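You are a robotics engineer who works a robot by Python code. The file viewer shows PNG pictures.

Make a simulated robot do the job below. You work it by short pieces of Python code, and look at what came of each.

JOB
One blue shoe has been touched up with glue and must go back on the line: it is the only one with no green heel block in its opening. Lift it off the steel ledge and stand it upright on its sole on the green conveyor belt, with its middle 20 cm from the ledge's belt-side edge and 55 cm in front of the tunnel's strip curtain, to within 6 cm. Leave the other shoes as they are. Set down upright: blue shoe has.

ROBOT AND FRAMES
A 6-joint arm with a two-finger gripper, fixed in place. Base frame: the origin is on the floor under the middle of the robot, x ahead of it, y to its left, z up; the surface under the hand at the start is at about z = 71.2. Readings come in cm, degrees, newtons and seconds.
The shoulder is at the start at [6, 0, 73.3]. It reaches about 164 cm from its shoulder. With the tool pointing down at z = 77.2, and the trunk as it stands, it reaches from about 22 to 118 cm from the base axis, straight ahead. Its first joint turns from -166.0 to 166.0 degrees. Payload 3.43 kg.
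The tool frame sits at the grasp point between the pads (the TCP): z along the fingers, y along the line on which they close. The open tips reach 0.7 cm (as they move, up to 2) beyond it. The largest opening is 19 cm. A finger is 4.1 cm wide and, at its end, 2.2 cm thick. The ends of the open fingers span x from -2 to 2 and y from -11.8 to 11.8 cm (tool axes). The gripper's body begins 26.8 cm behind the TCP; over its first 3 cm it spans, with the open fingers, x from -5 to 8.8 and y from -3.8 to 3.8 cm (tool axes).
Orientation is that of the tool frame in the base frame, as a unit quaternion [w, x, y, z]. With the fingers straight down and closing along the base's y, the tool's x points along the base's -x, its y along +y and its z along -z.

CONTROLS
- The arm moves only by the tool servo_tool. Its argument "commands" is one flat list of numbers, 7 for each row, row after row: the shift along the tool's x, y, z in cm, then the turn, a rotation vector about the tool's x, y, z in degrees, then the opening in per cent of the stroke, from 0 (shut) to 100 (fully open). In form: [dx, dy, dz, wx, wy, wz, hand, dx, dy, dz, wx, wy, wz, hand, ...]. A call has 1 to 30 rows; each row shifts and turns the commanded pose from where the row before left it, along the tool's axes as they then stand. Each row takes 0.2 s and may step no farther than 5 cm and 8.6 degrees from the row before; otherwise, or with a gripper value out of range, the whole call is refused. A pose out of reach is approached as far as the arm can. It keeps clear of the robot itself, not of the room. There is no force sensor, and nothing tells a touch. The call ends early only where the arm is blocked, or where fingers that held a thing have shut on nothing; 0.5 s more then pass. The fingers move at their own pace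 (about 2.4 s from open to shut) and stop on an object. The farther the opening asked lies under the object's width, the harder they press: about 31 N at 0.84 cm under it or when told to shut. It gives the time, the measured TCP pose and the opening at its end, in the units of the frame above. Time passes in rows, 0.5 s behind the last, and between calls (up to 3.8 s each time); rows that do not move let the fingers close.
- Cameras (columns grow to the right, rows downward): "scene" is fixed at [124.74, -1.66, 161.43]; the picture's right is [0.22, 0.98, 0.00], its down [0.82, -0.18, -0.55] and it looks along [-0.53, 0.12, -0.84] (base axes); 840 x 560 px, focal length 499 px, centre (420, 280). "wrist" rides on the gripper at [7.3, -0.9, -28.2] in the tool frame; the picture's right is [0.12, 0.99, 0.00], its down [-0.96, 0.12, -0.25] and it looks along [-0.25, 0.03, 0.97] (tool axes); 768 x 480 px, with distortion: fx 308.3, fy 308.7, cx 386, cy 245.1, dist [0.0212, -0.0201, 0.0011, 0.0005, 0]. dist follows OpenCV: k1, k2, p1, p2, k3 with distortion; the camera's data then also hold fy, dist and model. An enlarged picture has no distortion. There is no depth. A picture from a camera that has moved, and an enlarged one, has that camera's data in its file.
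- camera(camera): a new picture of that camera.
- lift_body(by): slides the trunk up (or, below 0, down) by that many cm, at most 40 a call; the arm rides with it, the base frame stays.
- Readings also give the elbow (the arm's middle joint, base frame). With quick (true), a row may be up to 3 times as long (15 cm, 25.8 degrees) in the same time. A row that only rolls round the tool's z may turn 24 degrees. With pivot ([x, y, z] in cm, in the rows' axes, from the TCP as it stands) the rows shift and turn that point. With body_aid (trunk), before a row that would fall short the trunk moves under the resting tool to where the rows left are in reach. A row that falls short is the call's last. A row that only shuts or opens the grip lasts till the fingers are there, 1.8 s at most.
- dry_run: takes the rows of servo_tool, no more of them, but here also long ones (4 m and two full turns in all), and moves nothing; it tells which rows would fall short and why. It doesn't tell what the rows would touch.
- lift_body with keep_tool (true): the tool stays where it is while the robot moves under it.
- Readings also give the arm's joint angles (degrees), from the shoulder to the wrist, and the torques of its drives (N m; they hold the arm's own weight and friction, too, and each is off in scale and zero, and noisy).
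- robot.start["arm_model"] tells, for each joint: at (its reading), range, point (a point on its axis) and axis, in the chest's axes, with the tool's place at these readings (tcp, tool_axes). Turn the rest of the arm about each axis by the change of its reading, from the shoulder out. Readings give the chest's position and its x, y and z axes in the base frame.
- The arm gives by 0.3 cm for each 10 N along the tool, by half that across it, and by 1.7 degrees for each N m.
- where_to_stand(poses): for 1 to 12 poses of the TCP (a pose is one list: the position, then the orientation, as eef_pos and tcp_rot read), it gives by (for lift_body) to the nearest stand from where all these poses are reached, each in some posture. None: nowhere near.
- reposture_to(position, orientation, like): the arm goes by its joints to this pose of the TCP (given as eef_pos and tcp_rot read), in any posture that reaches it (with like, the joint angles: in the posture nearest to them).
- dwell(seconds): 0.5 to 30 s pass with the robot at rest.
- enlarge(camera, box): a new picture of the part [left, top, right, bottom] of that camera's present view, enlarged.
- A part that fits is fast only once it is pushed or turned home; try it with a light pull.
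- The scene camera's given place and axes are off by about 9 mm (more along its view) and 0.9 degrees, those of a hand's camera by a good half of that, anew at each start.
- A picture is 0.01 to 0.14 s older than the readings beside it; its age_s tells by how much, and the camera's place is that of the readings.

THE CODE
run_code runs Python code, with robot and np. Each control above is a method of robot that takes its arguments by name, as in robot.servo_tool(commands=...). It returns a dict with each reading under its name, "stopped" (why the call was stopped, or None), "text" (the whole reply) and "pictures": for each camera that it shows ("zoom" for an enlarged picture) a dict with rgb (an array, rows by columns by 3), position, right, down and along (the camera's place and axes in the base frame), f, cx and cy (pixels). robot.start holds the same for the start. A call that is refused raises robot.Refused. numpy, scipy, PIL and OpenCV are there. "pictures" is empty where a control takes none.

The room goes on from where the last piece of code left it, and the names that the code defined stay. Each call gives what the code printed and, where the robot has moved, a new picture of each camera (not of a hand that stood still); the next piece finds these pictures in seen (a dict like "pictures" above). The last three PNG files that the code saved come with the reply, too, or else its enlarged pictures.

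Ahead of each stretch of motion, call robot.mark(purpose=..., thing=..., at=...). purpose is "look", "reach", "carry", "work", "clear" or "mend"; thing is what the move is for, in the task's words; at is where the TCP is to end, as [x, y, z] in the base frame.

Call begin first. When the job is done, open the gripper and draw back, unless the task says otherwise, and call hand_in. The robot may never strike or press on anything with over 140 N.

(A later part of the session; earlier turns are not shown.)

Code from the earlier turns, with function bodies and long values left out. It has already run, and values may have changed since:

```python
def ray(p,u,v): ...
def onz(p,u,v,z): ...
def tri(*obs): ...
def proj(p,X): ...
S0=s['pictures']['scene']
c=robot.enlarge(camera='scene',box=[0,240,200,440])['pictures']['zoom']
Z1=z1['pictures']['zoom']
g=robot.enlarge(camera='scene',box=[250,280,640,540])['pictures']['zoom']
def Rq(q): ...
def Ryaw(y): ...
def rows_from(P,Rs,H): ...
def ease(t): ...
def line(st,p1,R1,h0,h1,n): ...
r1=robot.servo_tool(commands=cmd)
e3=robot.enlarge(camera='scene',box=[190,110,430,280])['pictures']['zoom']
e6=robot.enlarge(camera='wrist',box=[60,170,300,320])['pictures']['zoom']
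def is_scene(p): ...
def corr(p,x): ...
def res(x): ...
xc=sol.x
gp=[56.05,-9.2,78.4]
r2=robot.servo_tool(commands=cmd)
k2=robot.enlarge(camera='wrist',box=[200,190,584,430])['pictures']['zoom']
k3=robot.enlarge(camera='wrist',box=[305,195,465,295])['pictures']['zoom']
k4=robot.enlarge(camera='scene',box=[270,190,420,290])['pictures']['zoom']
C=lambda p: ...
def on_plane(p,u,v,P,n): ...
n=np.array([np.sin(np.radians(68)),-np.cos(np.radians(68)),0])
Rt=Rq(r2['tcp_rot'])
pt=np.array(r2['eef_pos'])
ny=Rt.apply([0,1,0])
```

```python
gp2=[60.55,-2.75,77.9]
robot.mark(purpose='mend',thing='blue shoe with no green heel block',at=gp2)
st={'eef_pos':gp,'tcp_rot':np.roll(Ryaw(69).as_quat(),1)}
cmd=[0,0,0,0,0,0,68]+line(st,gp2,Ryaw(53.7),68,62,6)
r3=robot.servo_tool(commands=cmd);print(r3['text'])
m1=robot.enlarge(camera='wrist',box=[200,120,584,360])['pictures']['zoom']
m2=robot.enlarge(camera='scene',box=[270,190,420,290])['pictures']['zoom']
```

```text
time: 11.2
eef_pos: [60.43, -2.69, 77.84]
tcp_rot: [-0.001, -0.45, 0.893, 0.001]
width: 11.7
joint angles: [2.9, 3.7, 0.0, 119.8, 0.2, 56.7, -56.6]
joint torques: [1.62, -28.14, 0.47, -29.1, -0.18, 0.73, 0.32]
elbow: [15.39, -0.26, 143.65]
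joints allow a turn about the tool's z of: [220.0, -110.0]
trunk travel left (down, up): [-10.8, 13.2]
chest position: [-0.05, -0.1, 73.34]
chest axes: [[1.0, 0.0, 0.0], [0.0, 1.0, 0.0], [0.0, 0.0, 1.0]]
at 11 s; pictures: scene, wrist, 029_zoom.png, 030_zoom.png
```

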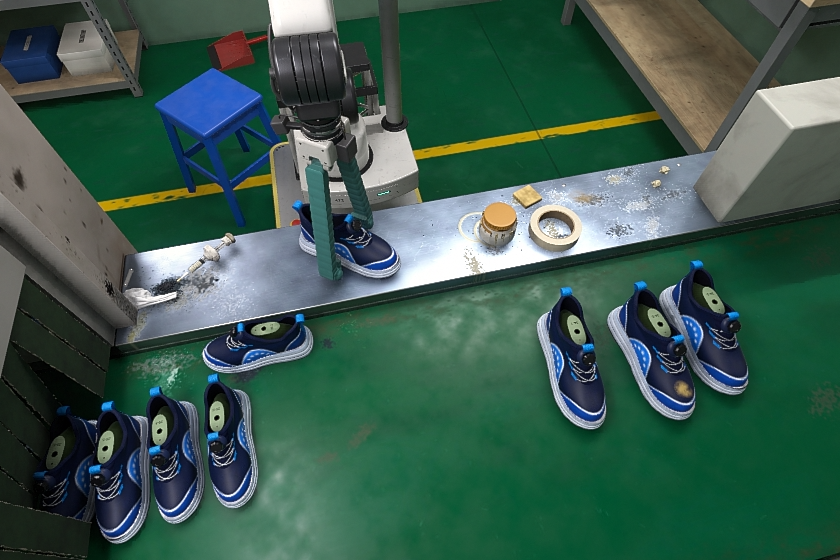

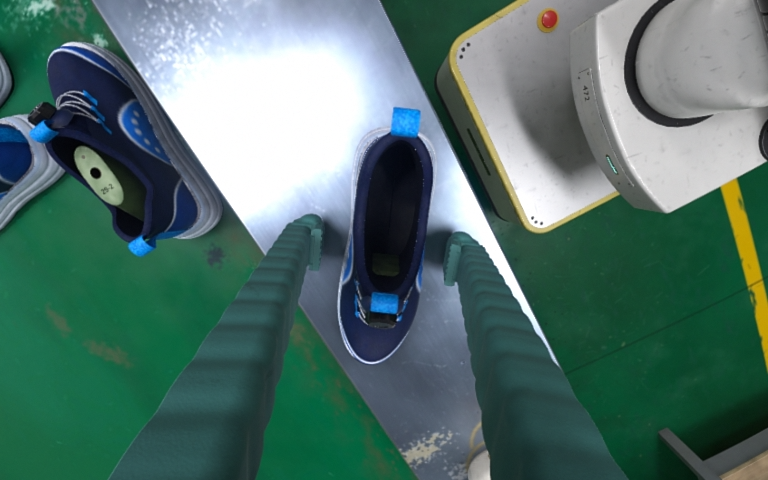

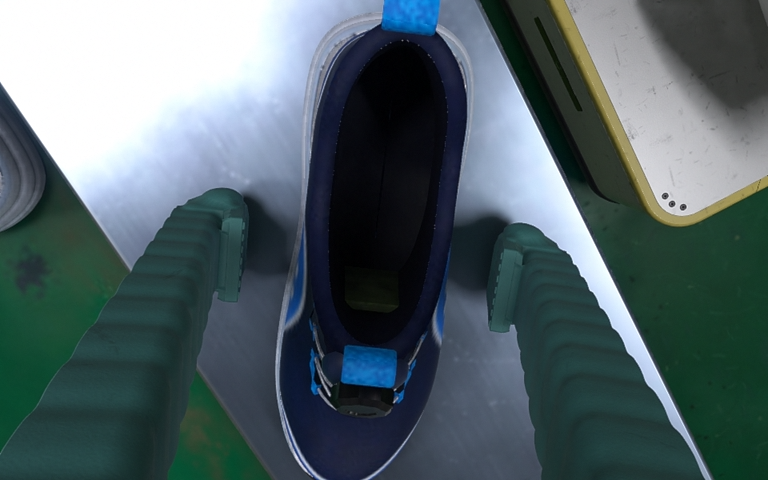

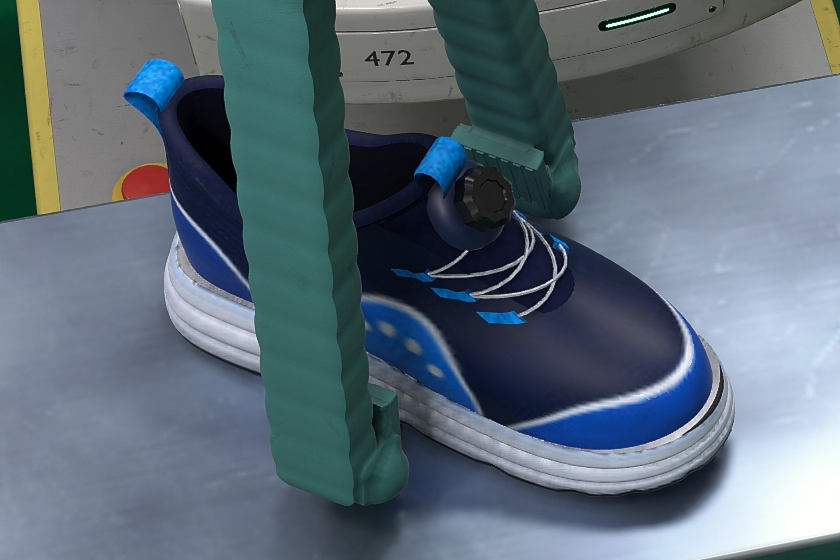

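```python
robot.mark(purpose='reach',thing='blue shoe with no green heel block',at=gp2)
r4=robot.servo_tool(commands=[0,0,0,0,0,0,0]);print(r4['text'])
n1=robot.enlarge(camera='wrist',box=[200,120,584,360])['pictures']['zoom']
```

```text
time: 12.9
eef_pos: [60.39, -2.64, 77.82]
tcp_rot: [0.0, -0.452, 0.892, 0.002]
width: 7.47
joint angles: [2.9, 3.6, 0.0, 119.9, 0.2, 56.7, -56.7]
joint torques: [2.05, -28.62, 0.01, -28.42, -0.32, 0.87, 0.21]
elbow: [15.26, -0.73, 143.66]
joints allow a turn about the tool's z of: [220.0, -110.0]
trunk travel left (down, up): [-10.8, 13.2]
chest position: [-0.04, -0.1, 73.34]
chest axes: [[1.0, 0.0, -0.0001], [0.0, 1.0, 0.0], [0.0001, 0.0, 1.0]]
at 13 s; pictures: scene, wrist, 033_zoom.png
```

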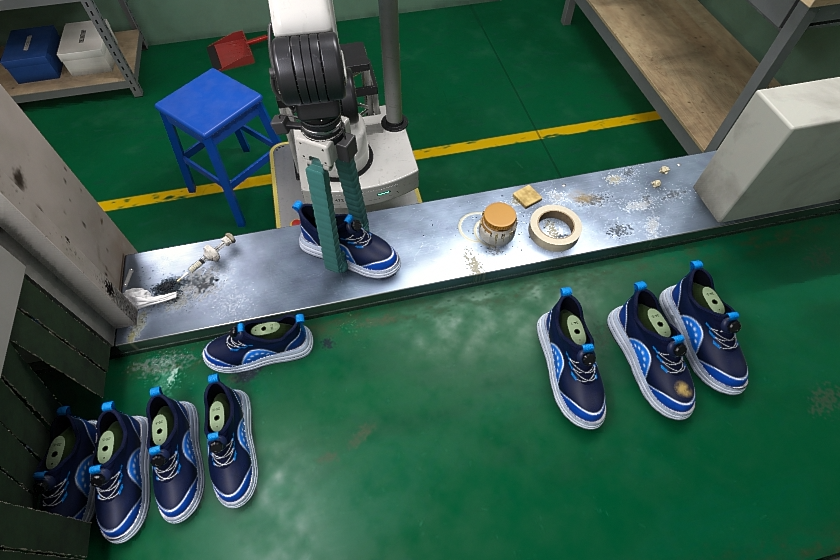

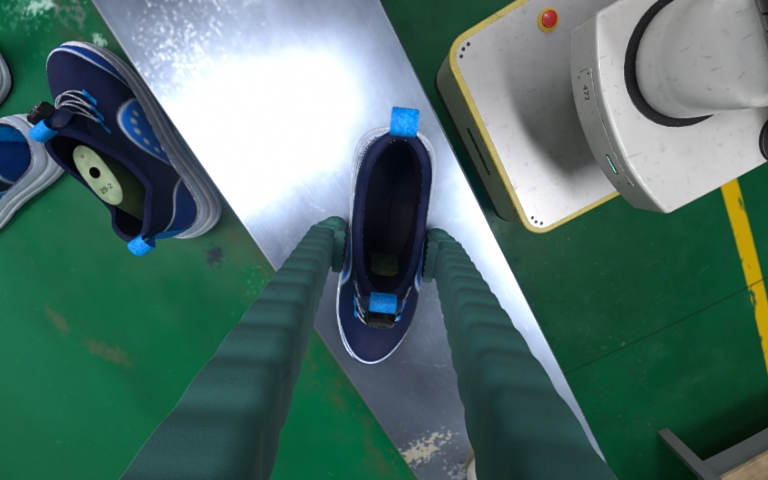

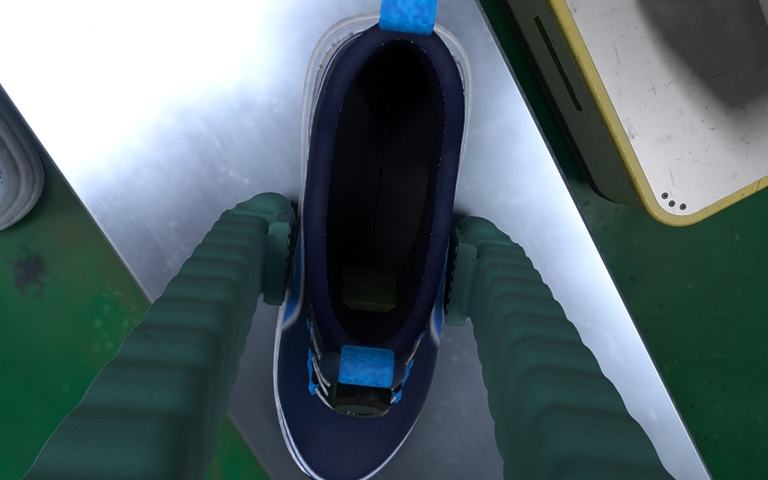

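```python
P0=np.array(gp2,float);P3=np.array([91.6,4.0,76.5]);P1=P0+[0,0,12];P2=P3+[0,0,12]
T=ease(np.linspace(0,1,19))
P=[(1-t)**3*P0+3*(1-t)**2*t*P1+3*(1-t)*t*t*P2+t**3*P3 for t in T]
Rs=[Ryaw(53.7*(1-(3*t*t-2*t**3))) for t in T]
cmd=rows_from(P,Rs,[0]*len(T))
d=robot.dry_run(commands=cmd+[0,0,2.6,0,0,0,0]);print(d['text'])
assert 'every row' in d['text']
robot.mark(purpose='carry',thing='blue shoe with no green heel block',at=[91.6,4.0,74.0])
r5=robot.servo_tool(commands=cmd);print(r5['text'])
o1=robot.enlarge(camera='wrist',box=[200,120,584,360])['pictures']['zoom']
o2=robot.enlarge(camera='scene',box=[290,300,530,470])['pictures']['zoom']
```

```text
every row is in reach
time: 16.8
eef_pos: [91.47, 3.75, 76.41]
tcp_rot: [0.0, -0.001, 1.0, -0.002]
width: 7.47
joint angles: [-2.7, 27.3, 0.0, 86.3, -0.3, 66.4, 2.7]
joint torques: [1.06, -60.71, 0.17, -31.16, -0.1, 0.9, 0.35]
elbow: [42.56, 1.57, 134.13]
joints allow a turn about the tool's z of: [170.0, -170.0]
trunk travel left (down, up): [-10.8, 13.2]
chest position: [-0.03, -0.1, 73.34]
chest axes: [[1.0, 0.0, -0.0002], [0.0, 1.0, -0.0001], [0.0002, 0.0001, 1.0]]
at 17 s; pictures: scene, wrist, 037_zoom.png, 038_zoom.png
```

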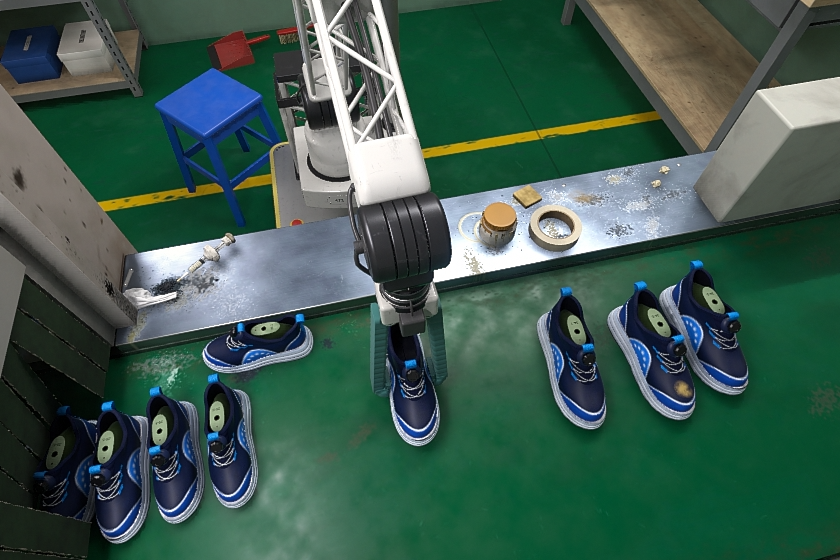

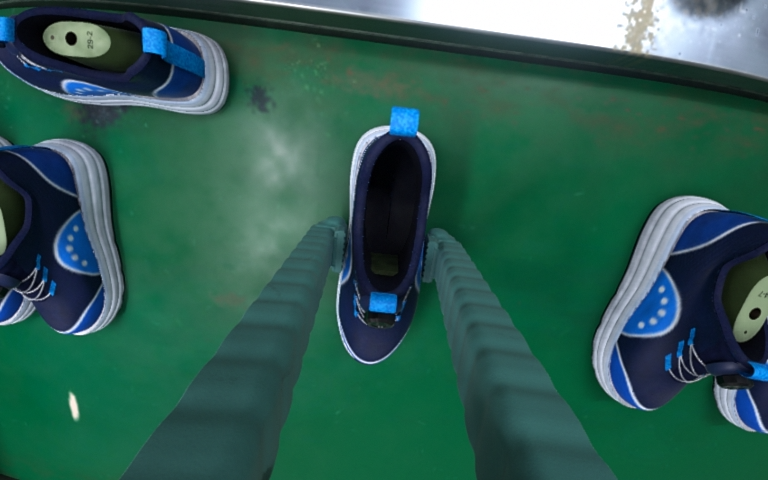

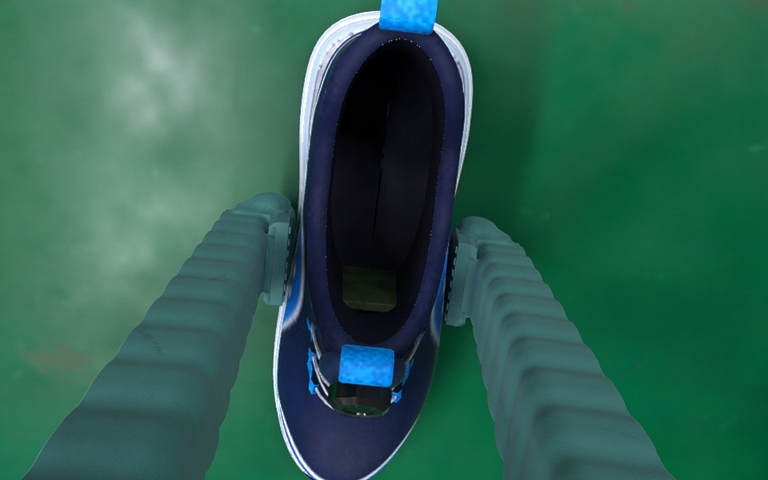

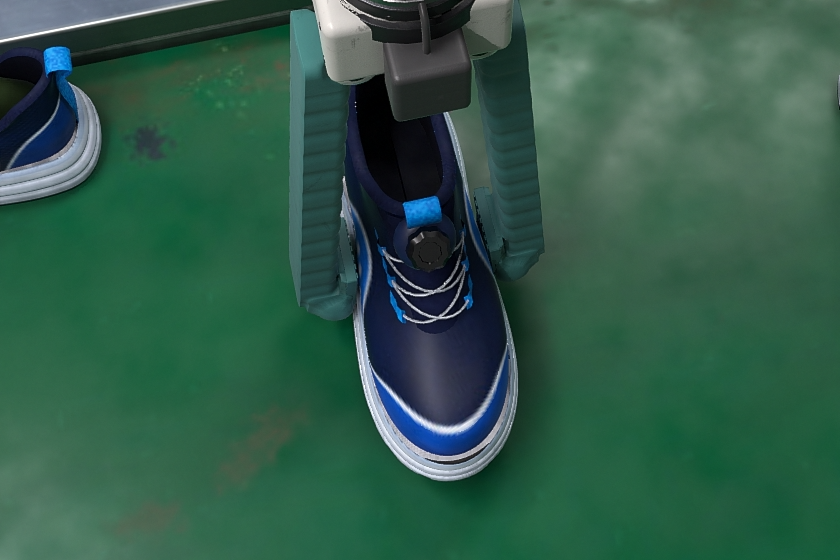

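```python
W5=seen['wrist']
print('belt mark',tri((C(W5),261,99),(C(e6),627,197),(C(g),168,136),(C(m1),32,272)))
cmd=[]
for dz in (0.7,0.9,0.6,0.3): cmd+=[0,0,dz,0,0,0,0]
robot.mark(purpose='carry',thing='blue shoe with no green heel block',at=[91.6,4.0,74.0])
r6=robot.servo_tool(commands=cmd);print(r6['text'])
p1=robot.enlarge(camera='scene',box=[290,300,530,470])['pictures']['zoom']
```

```text
belt mark (array([ 79.13, -10.23,  71.11]), [0.06, 0.11, 0.03, 0.09])
time: 17.9
eef_pos: [91.42, 3.79, 74.04]
tcp_rot: [0.001, 0.0, 1.0, 0.003]
width: 7.47
joint angles: [-2.4, 27.9, 0.0, 88.0, 0.3, 64.0, 2.3]
joint torques: [0.81, -54.85, 0.95, -27.92, 0.11, -0.27, 0.62]
elbow: [43.5, 1.75, 133.59]
joints allow a turn about the tool's z of: [170.0, -170.0]
trunk travel left (down, up): [-10.8, 13.2]
chest position: [-0.05, -0.1, 73.36]
chest axes: [[1.0, -0.0001, 0.0], [0.0001, 1.0, -0.0001], [0.0, 0.0001, 1.0]]
at 18 s; pictures: scene, wrist, 041_zoom.png
```

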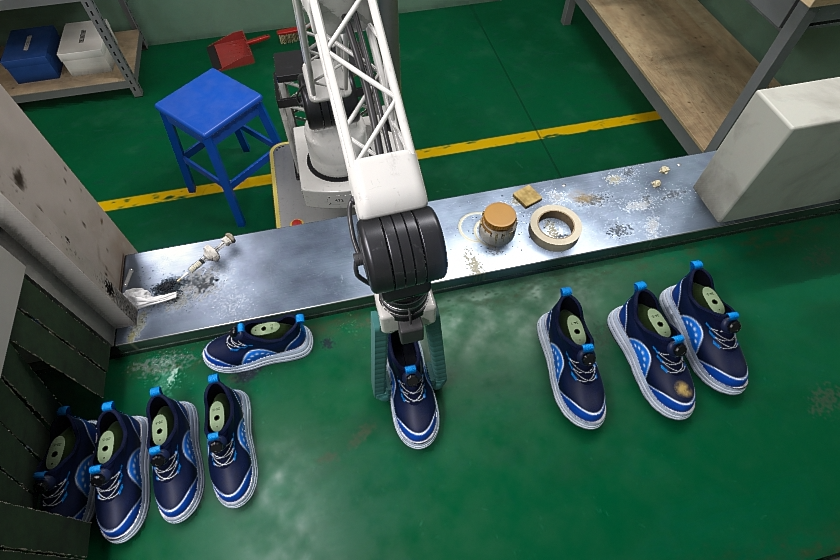

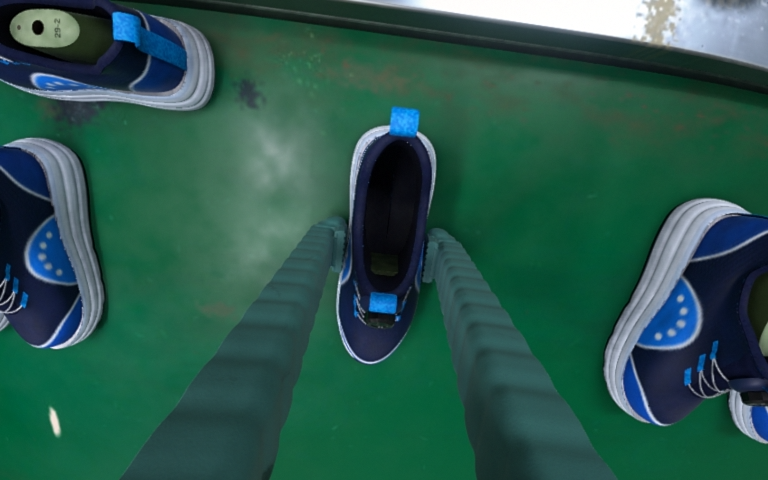

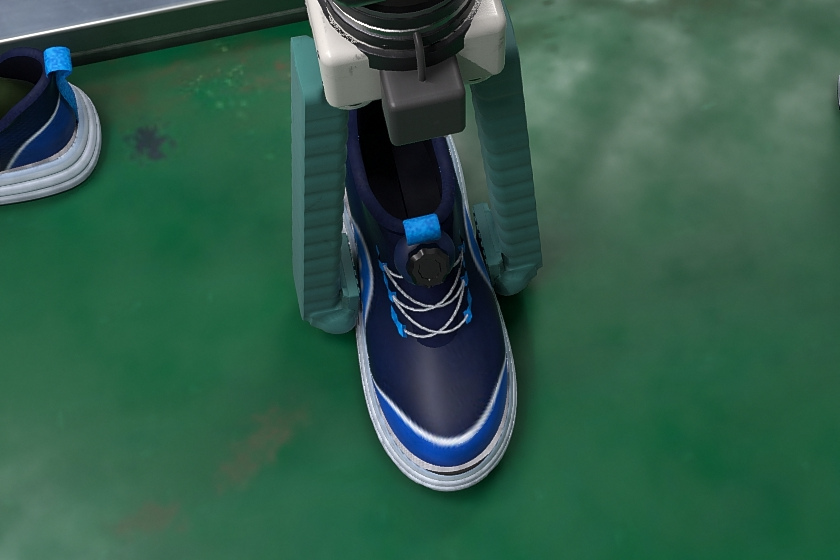

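```python
end=[91.4,3.8,100]
robot.mark(purpose='clear',thing='blue shoe with no green heel block',at=end)
cmd=[0,0,0,0,0,0,68]+line(r6,end,Ryaw(0),68,100,10)
r7=robot.servo_tool(commands=cmd);print(r7['text'])
q1=robot.enlarge(camera='wrist',box=[250,110,530,290])['pictures']['zoom']
q2=robot.enlarge(camera='scene',box=[290,300,530,470])['pictures']['zoom']
```

```text
time: 21.6
eef_pos: [91.51, 4.05, 99.73]
tcp_rot: [-0.003, 0.001, 1.0, -0.004]
width: 18.85
joint angles: [-3.0, 25.4, 0.0, 63.2, -0.5, 91.7, 3.0]
joint torques: [0.72, -56.06, 0.88, -30.81, -0.2, 0.86, 0.46]
elbow: [40.69, 1.53, 134.97]
joints allow a turn about the tool's z of: [170.0, -170.0]
trunk travel left (down, up): [-10.8, 13.2]
chest position: [-0.04, -0.1, 73.34]
chest axes: [[1.0, 0.0, -0.0001], [0.0, 1.0, -0.0001], [0.0001, 0.0001, 1.0]]
at 22 s; pictures: scene, wrist, 044_zoom.png, 045_zoom.png
```

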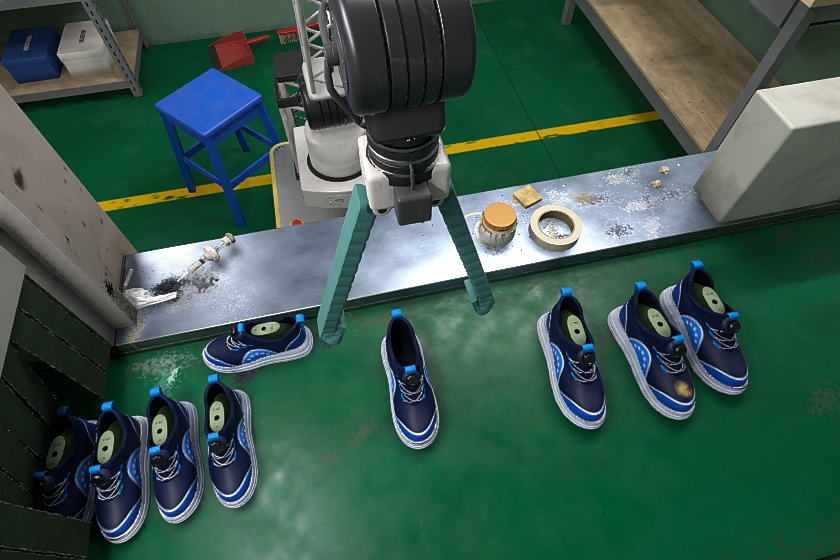

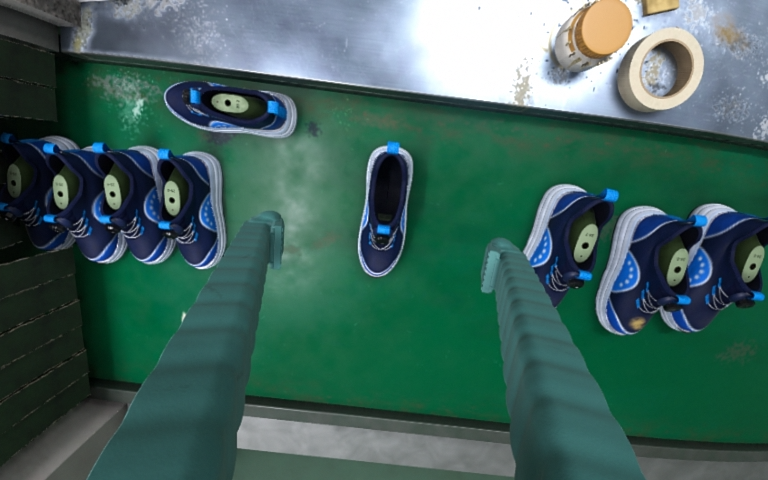

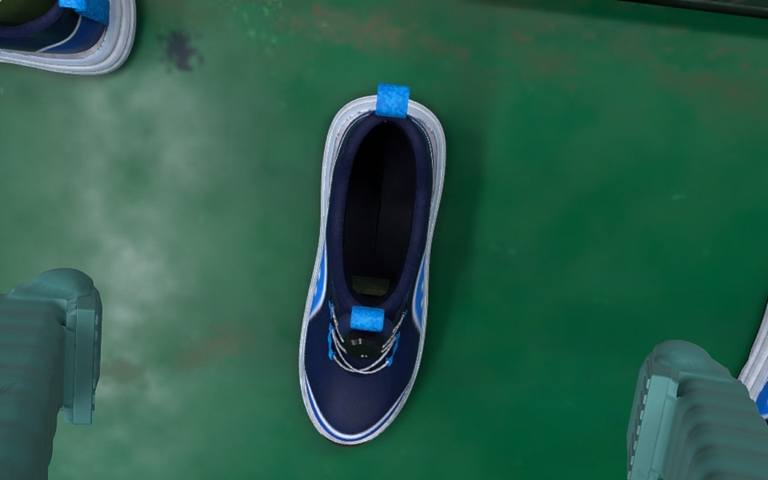

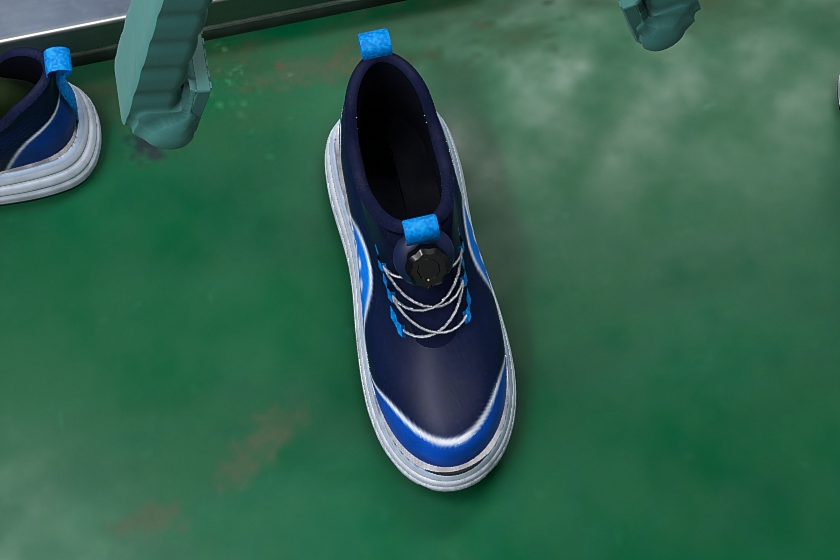

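```python
W7=seen['wrist']
he=onz(C(q1),390,93,73);to=onz(C(q1),347,445,73.3);mid=(he+to)/2
cur=[tri((C(W7),56,119),(C(c),288,441)),tri((C(W7),55,86),(C(c),299,368)),tri((C(W7),74,249),(C(S0),90,523))]
print(he.round(1),to.round(1),mid.round(1),cur)
edge=onz(C(W7),400,91,75);print('edge',edge.round(1))
print('from edge',round(mid[0]-edge[0],1),'from curtain',round(mid[1]-np.mean([k[0][1] for k in cur]),1))
```

```text
[80.2  3.2 73. ] [103.9   3.1  73.3] [92.   3.2 73.2] [(array([ 82.83, -50.64,  75.88]), [0.38, 0.38]), (array([ 77.79, -50.45,  75.85]), [0.33, 0.33]), (array([104.12, -49.85,  76.32]), [0.03, 0.03])]
edge [72.2  3.4 75. ]
from edge 19.8 from curtain 53.5
at 22 s; pictures: none, as the robot has not moved
```

Request:
hand_in()

```text
Handed in.
```

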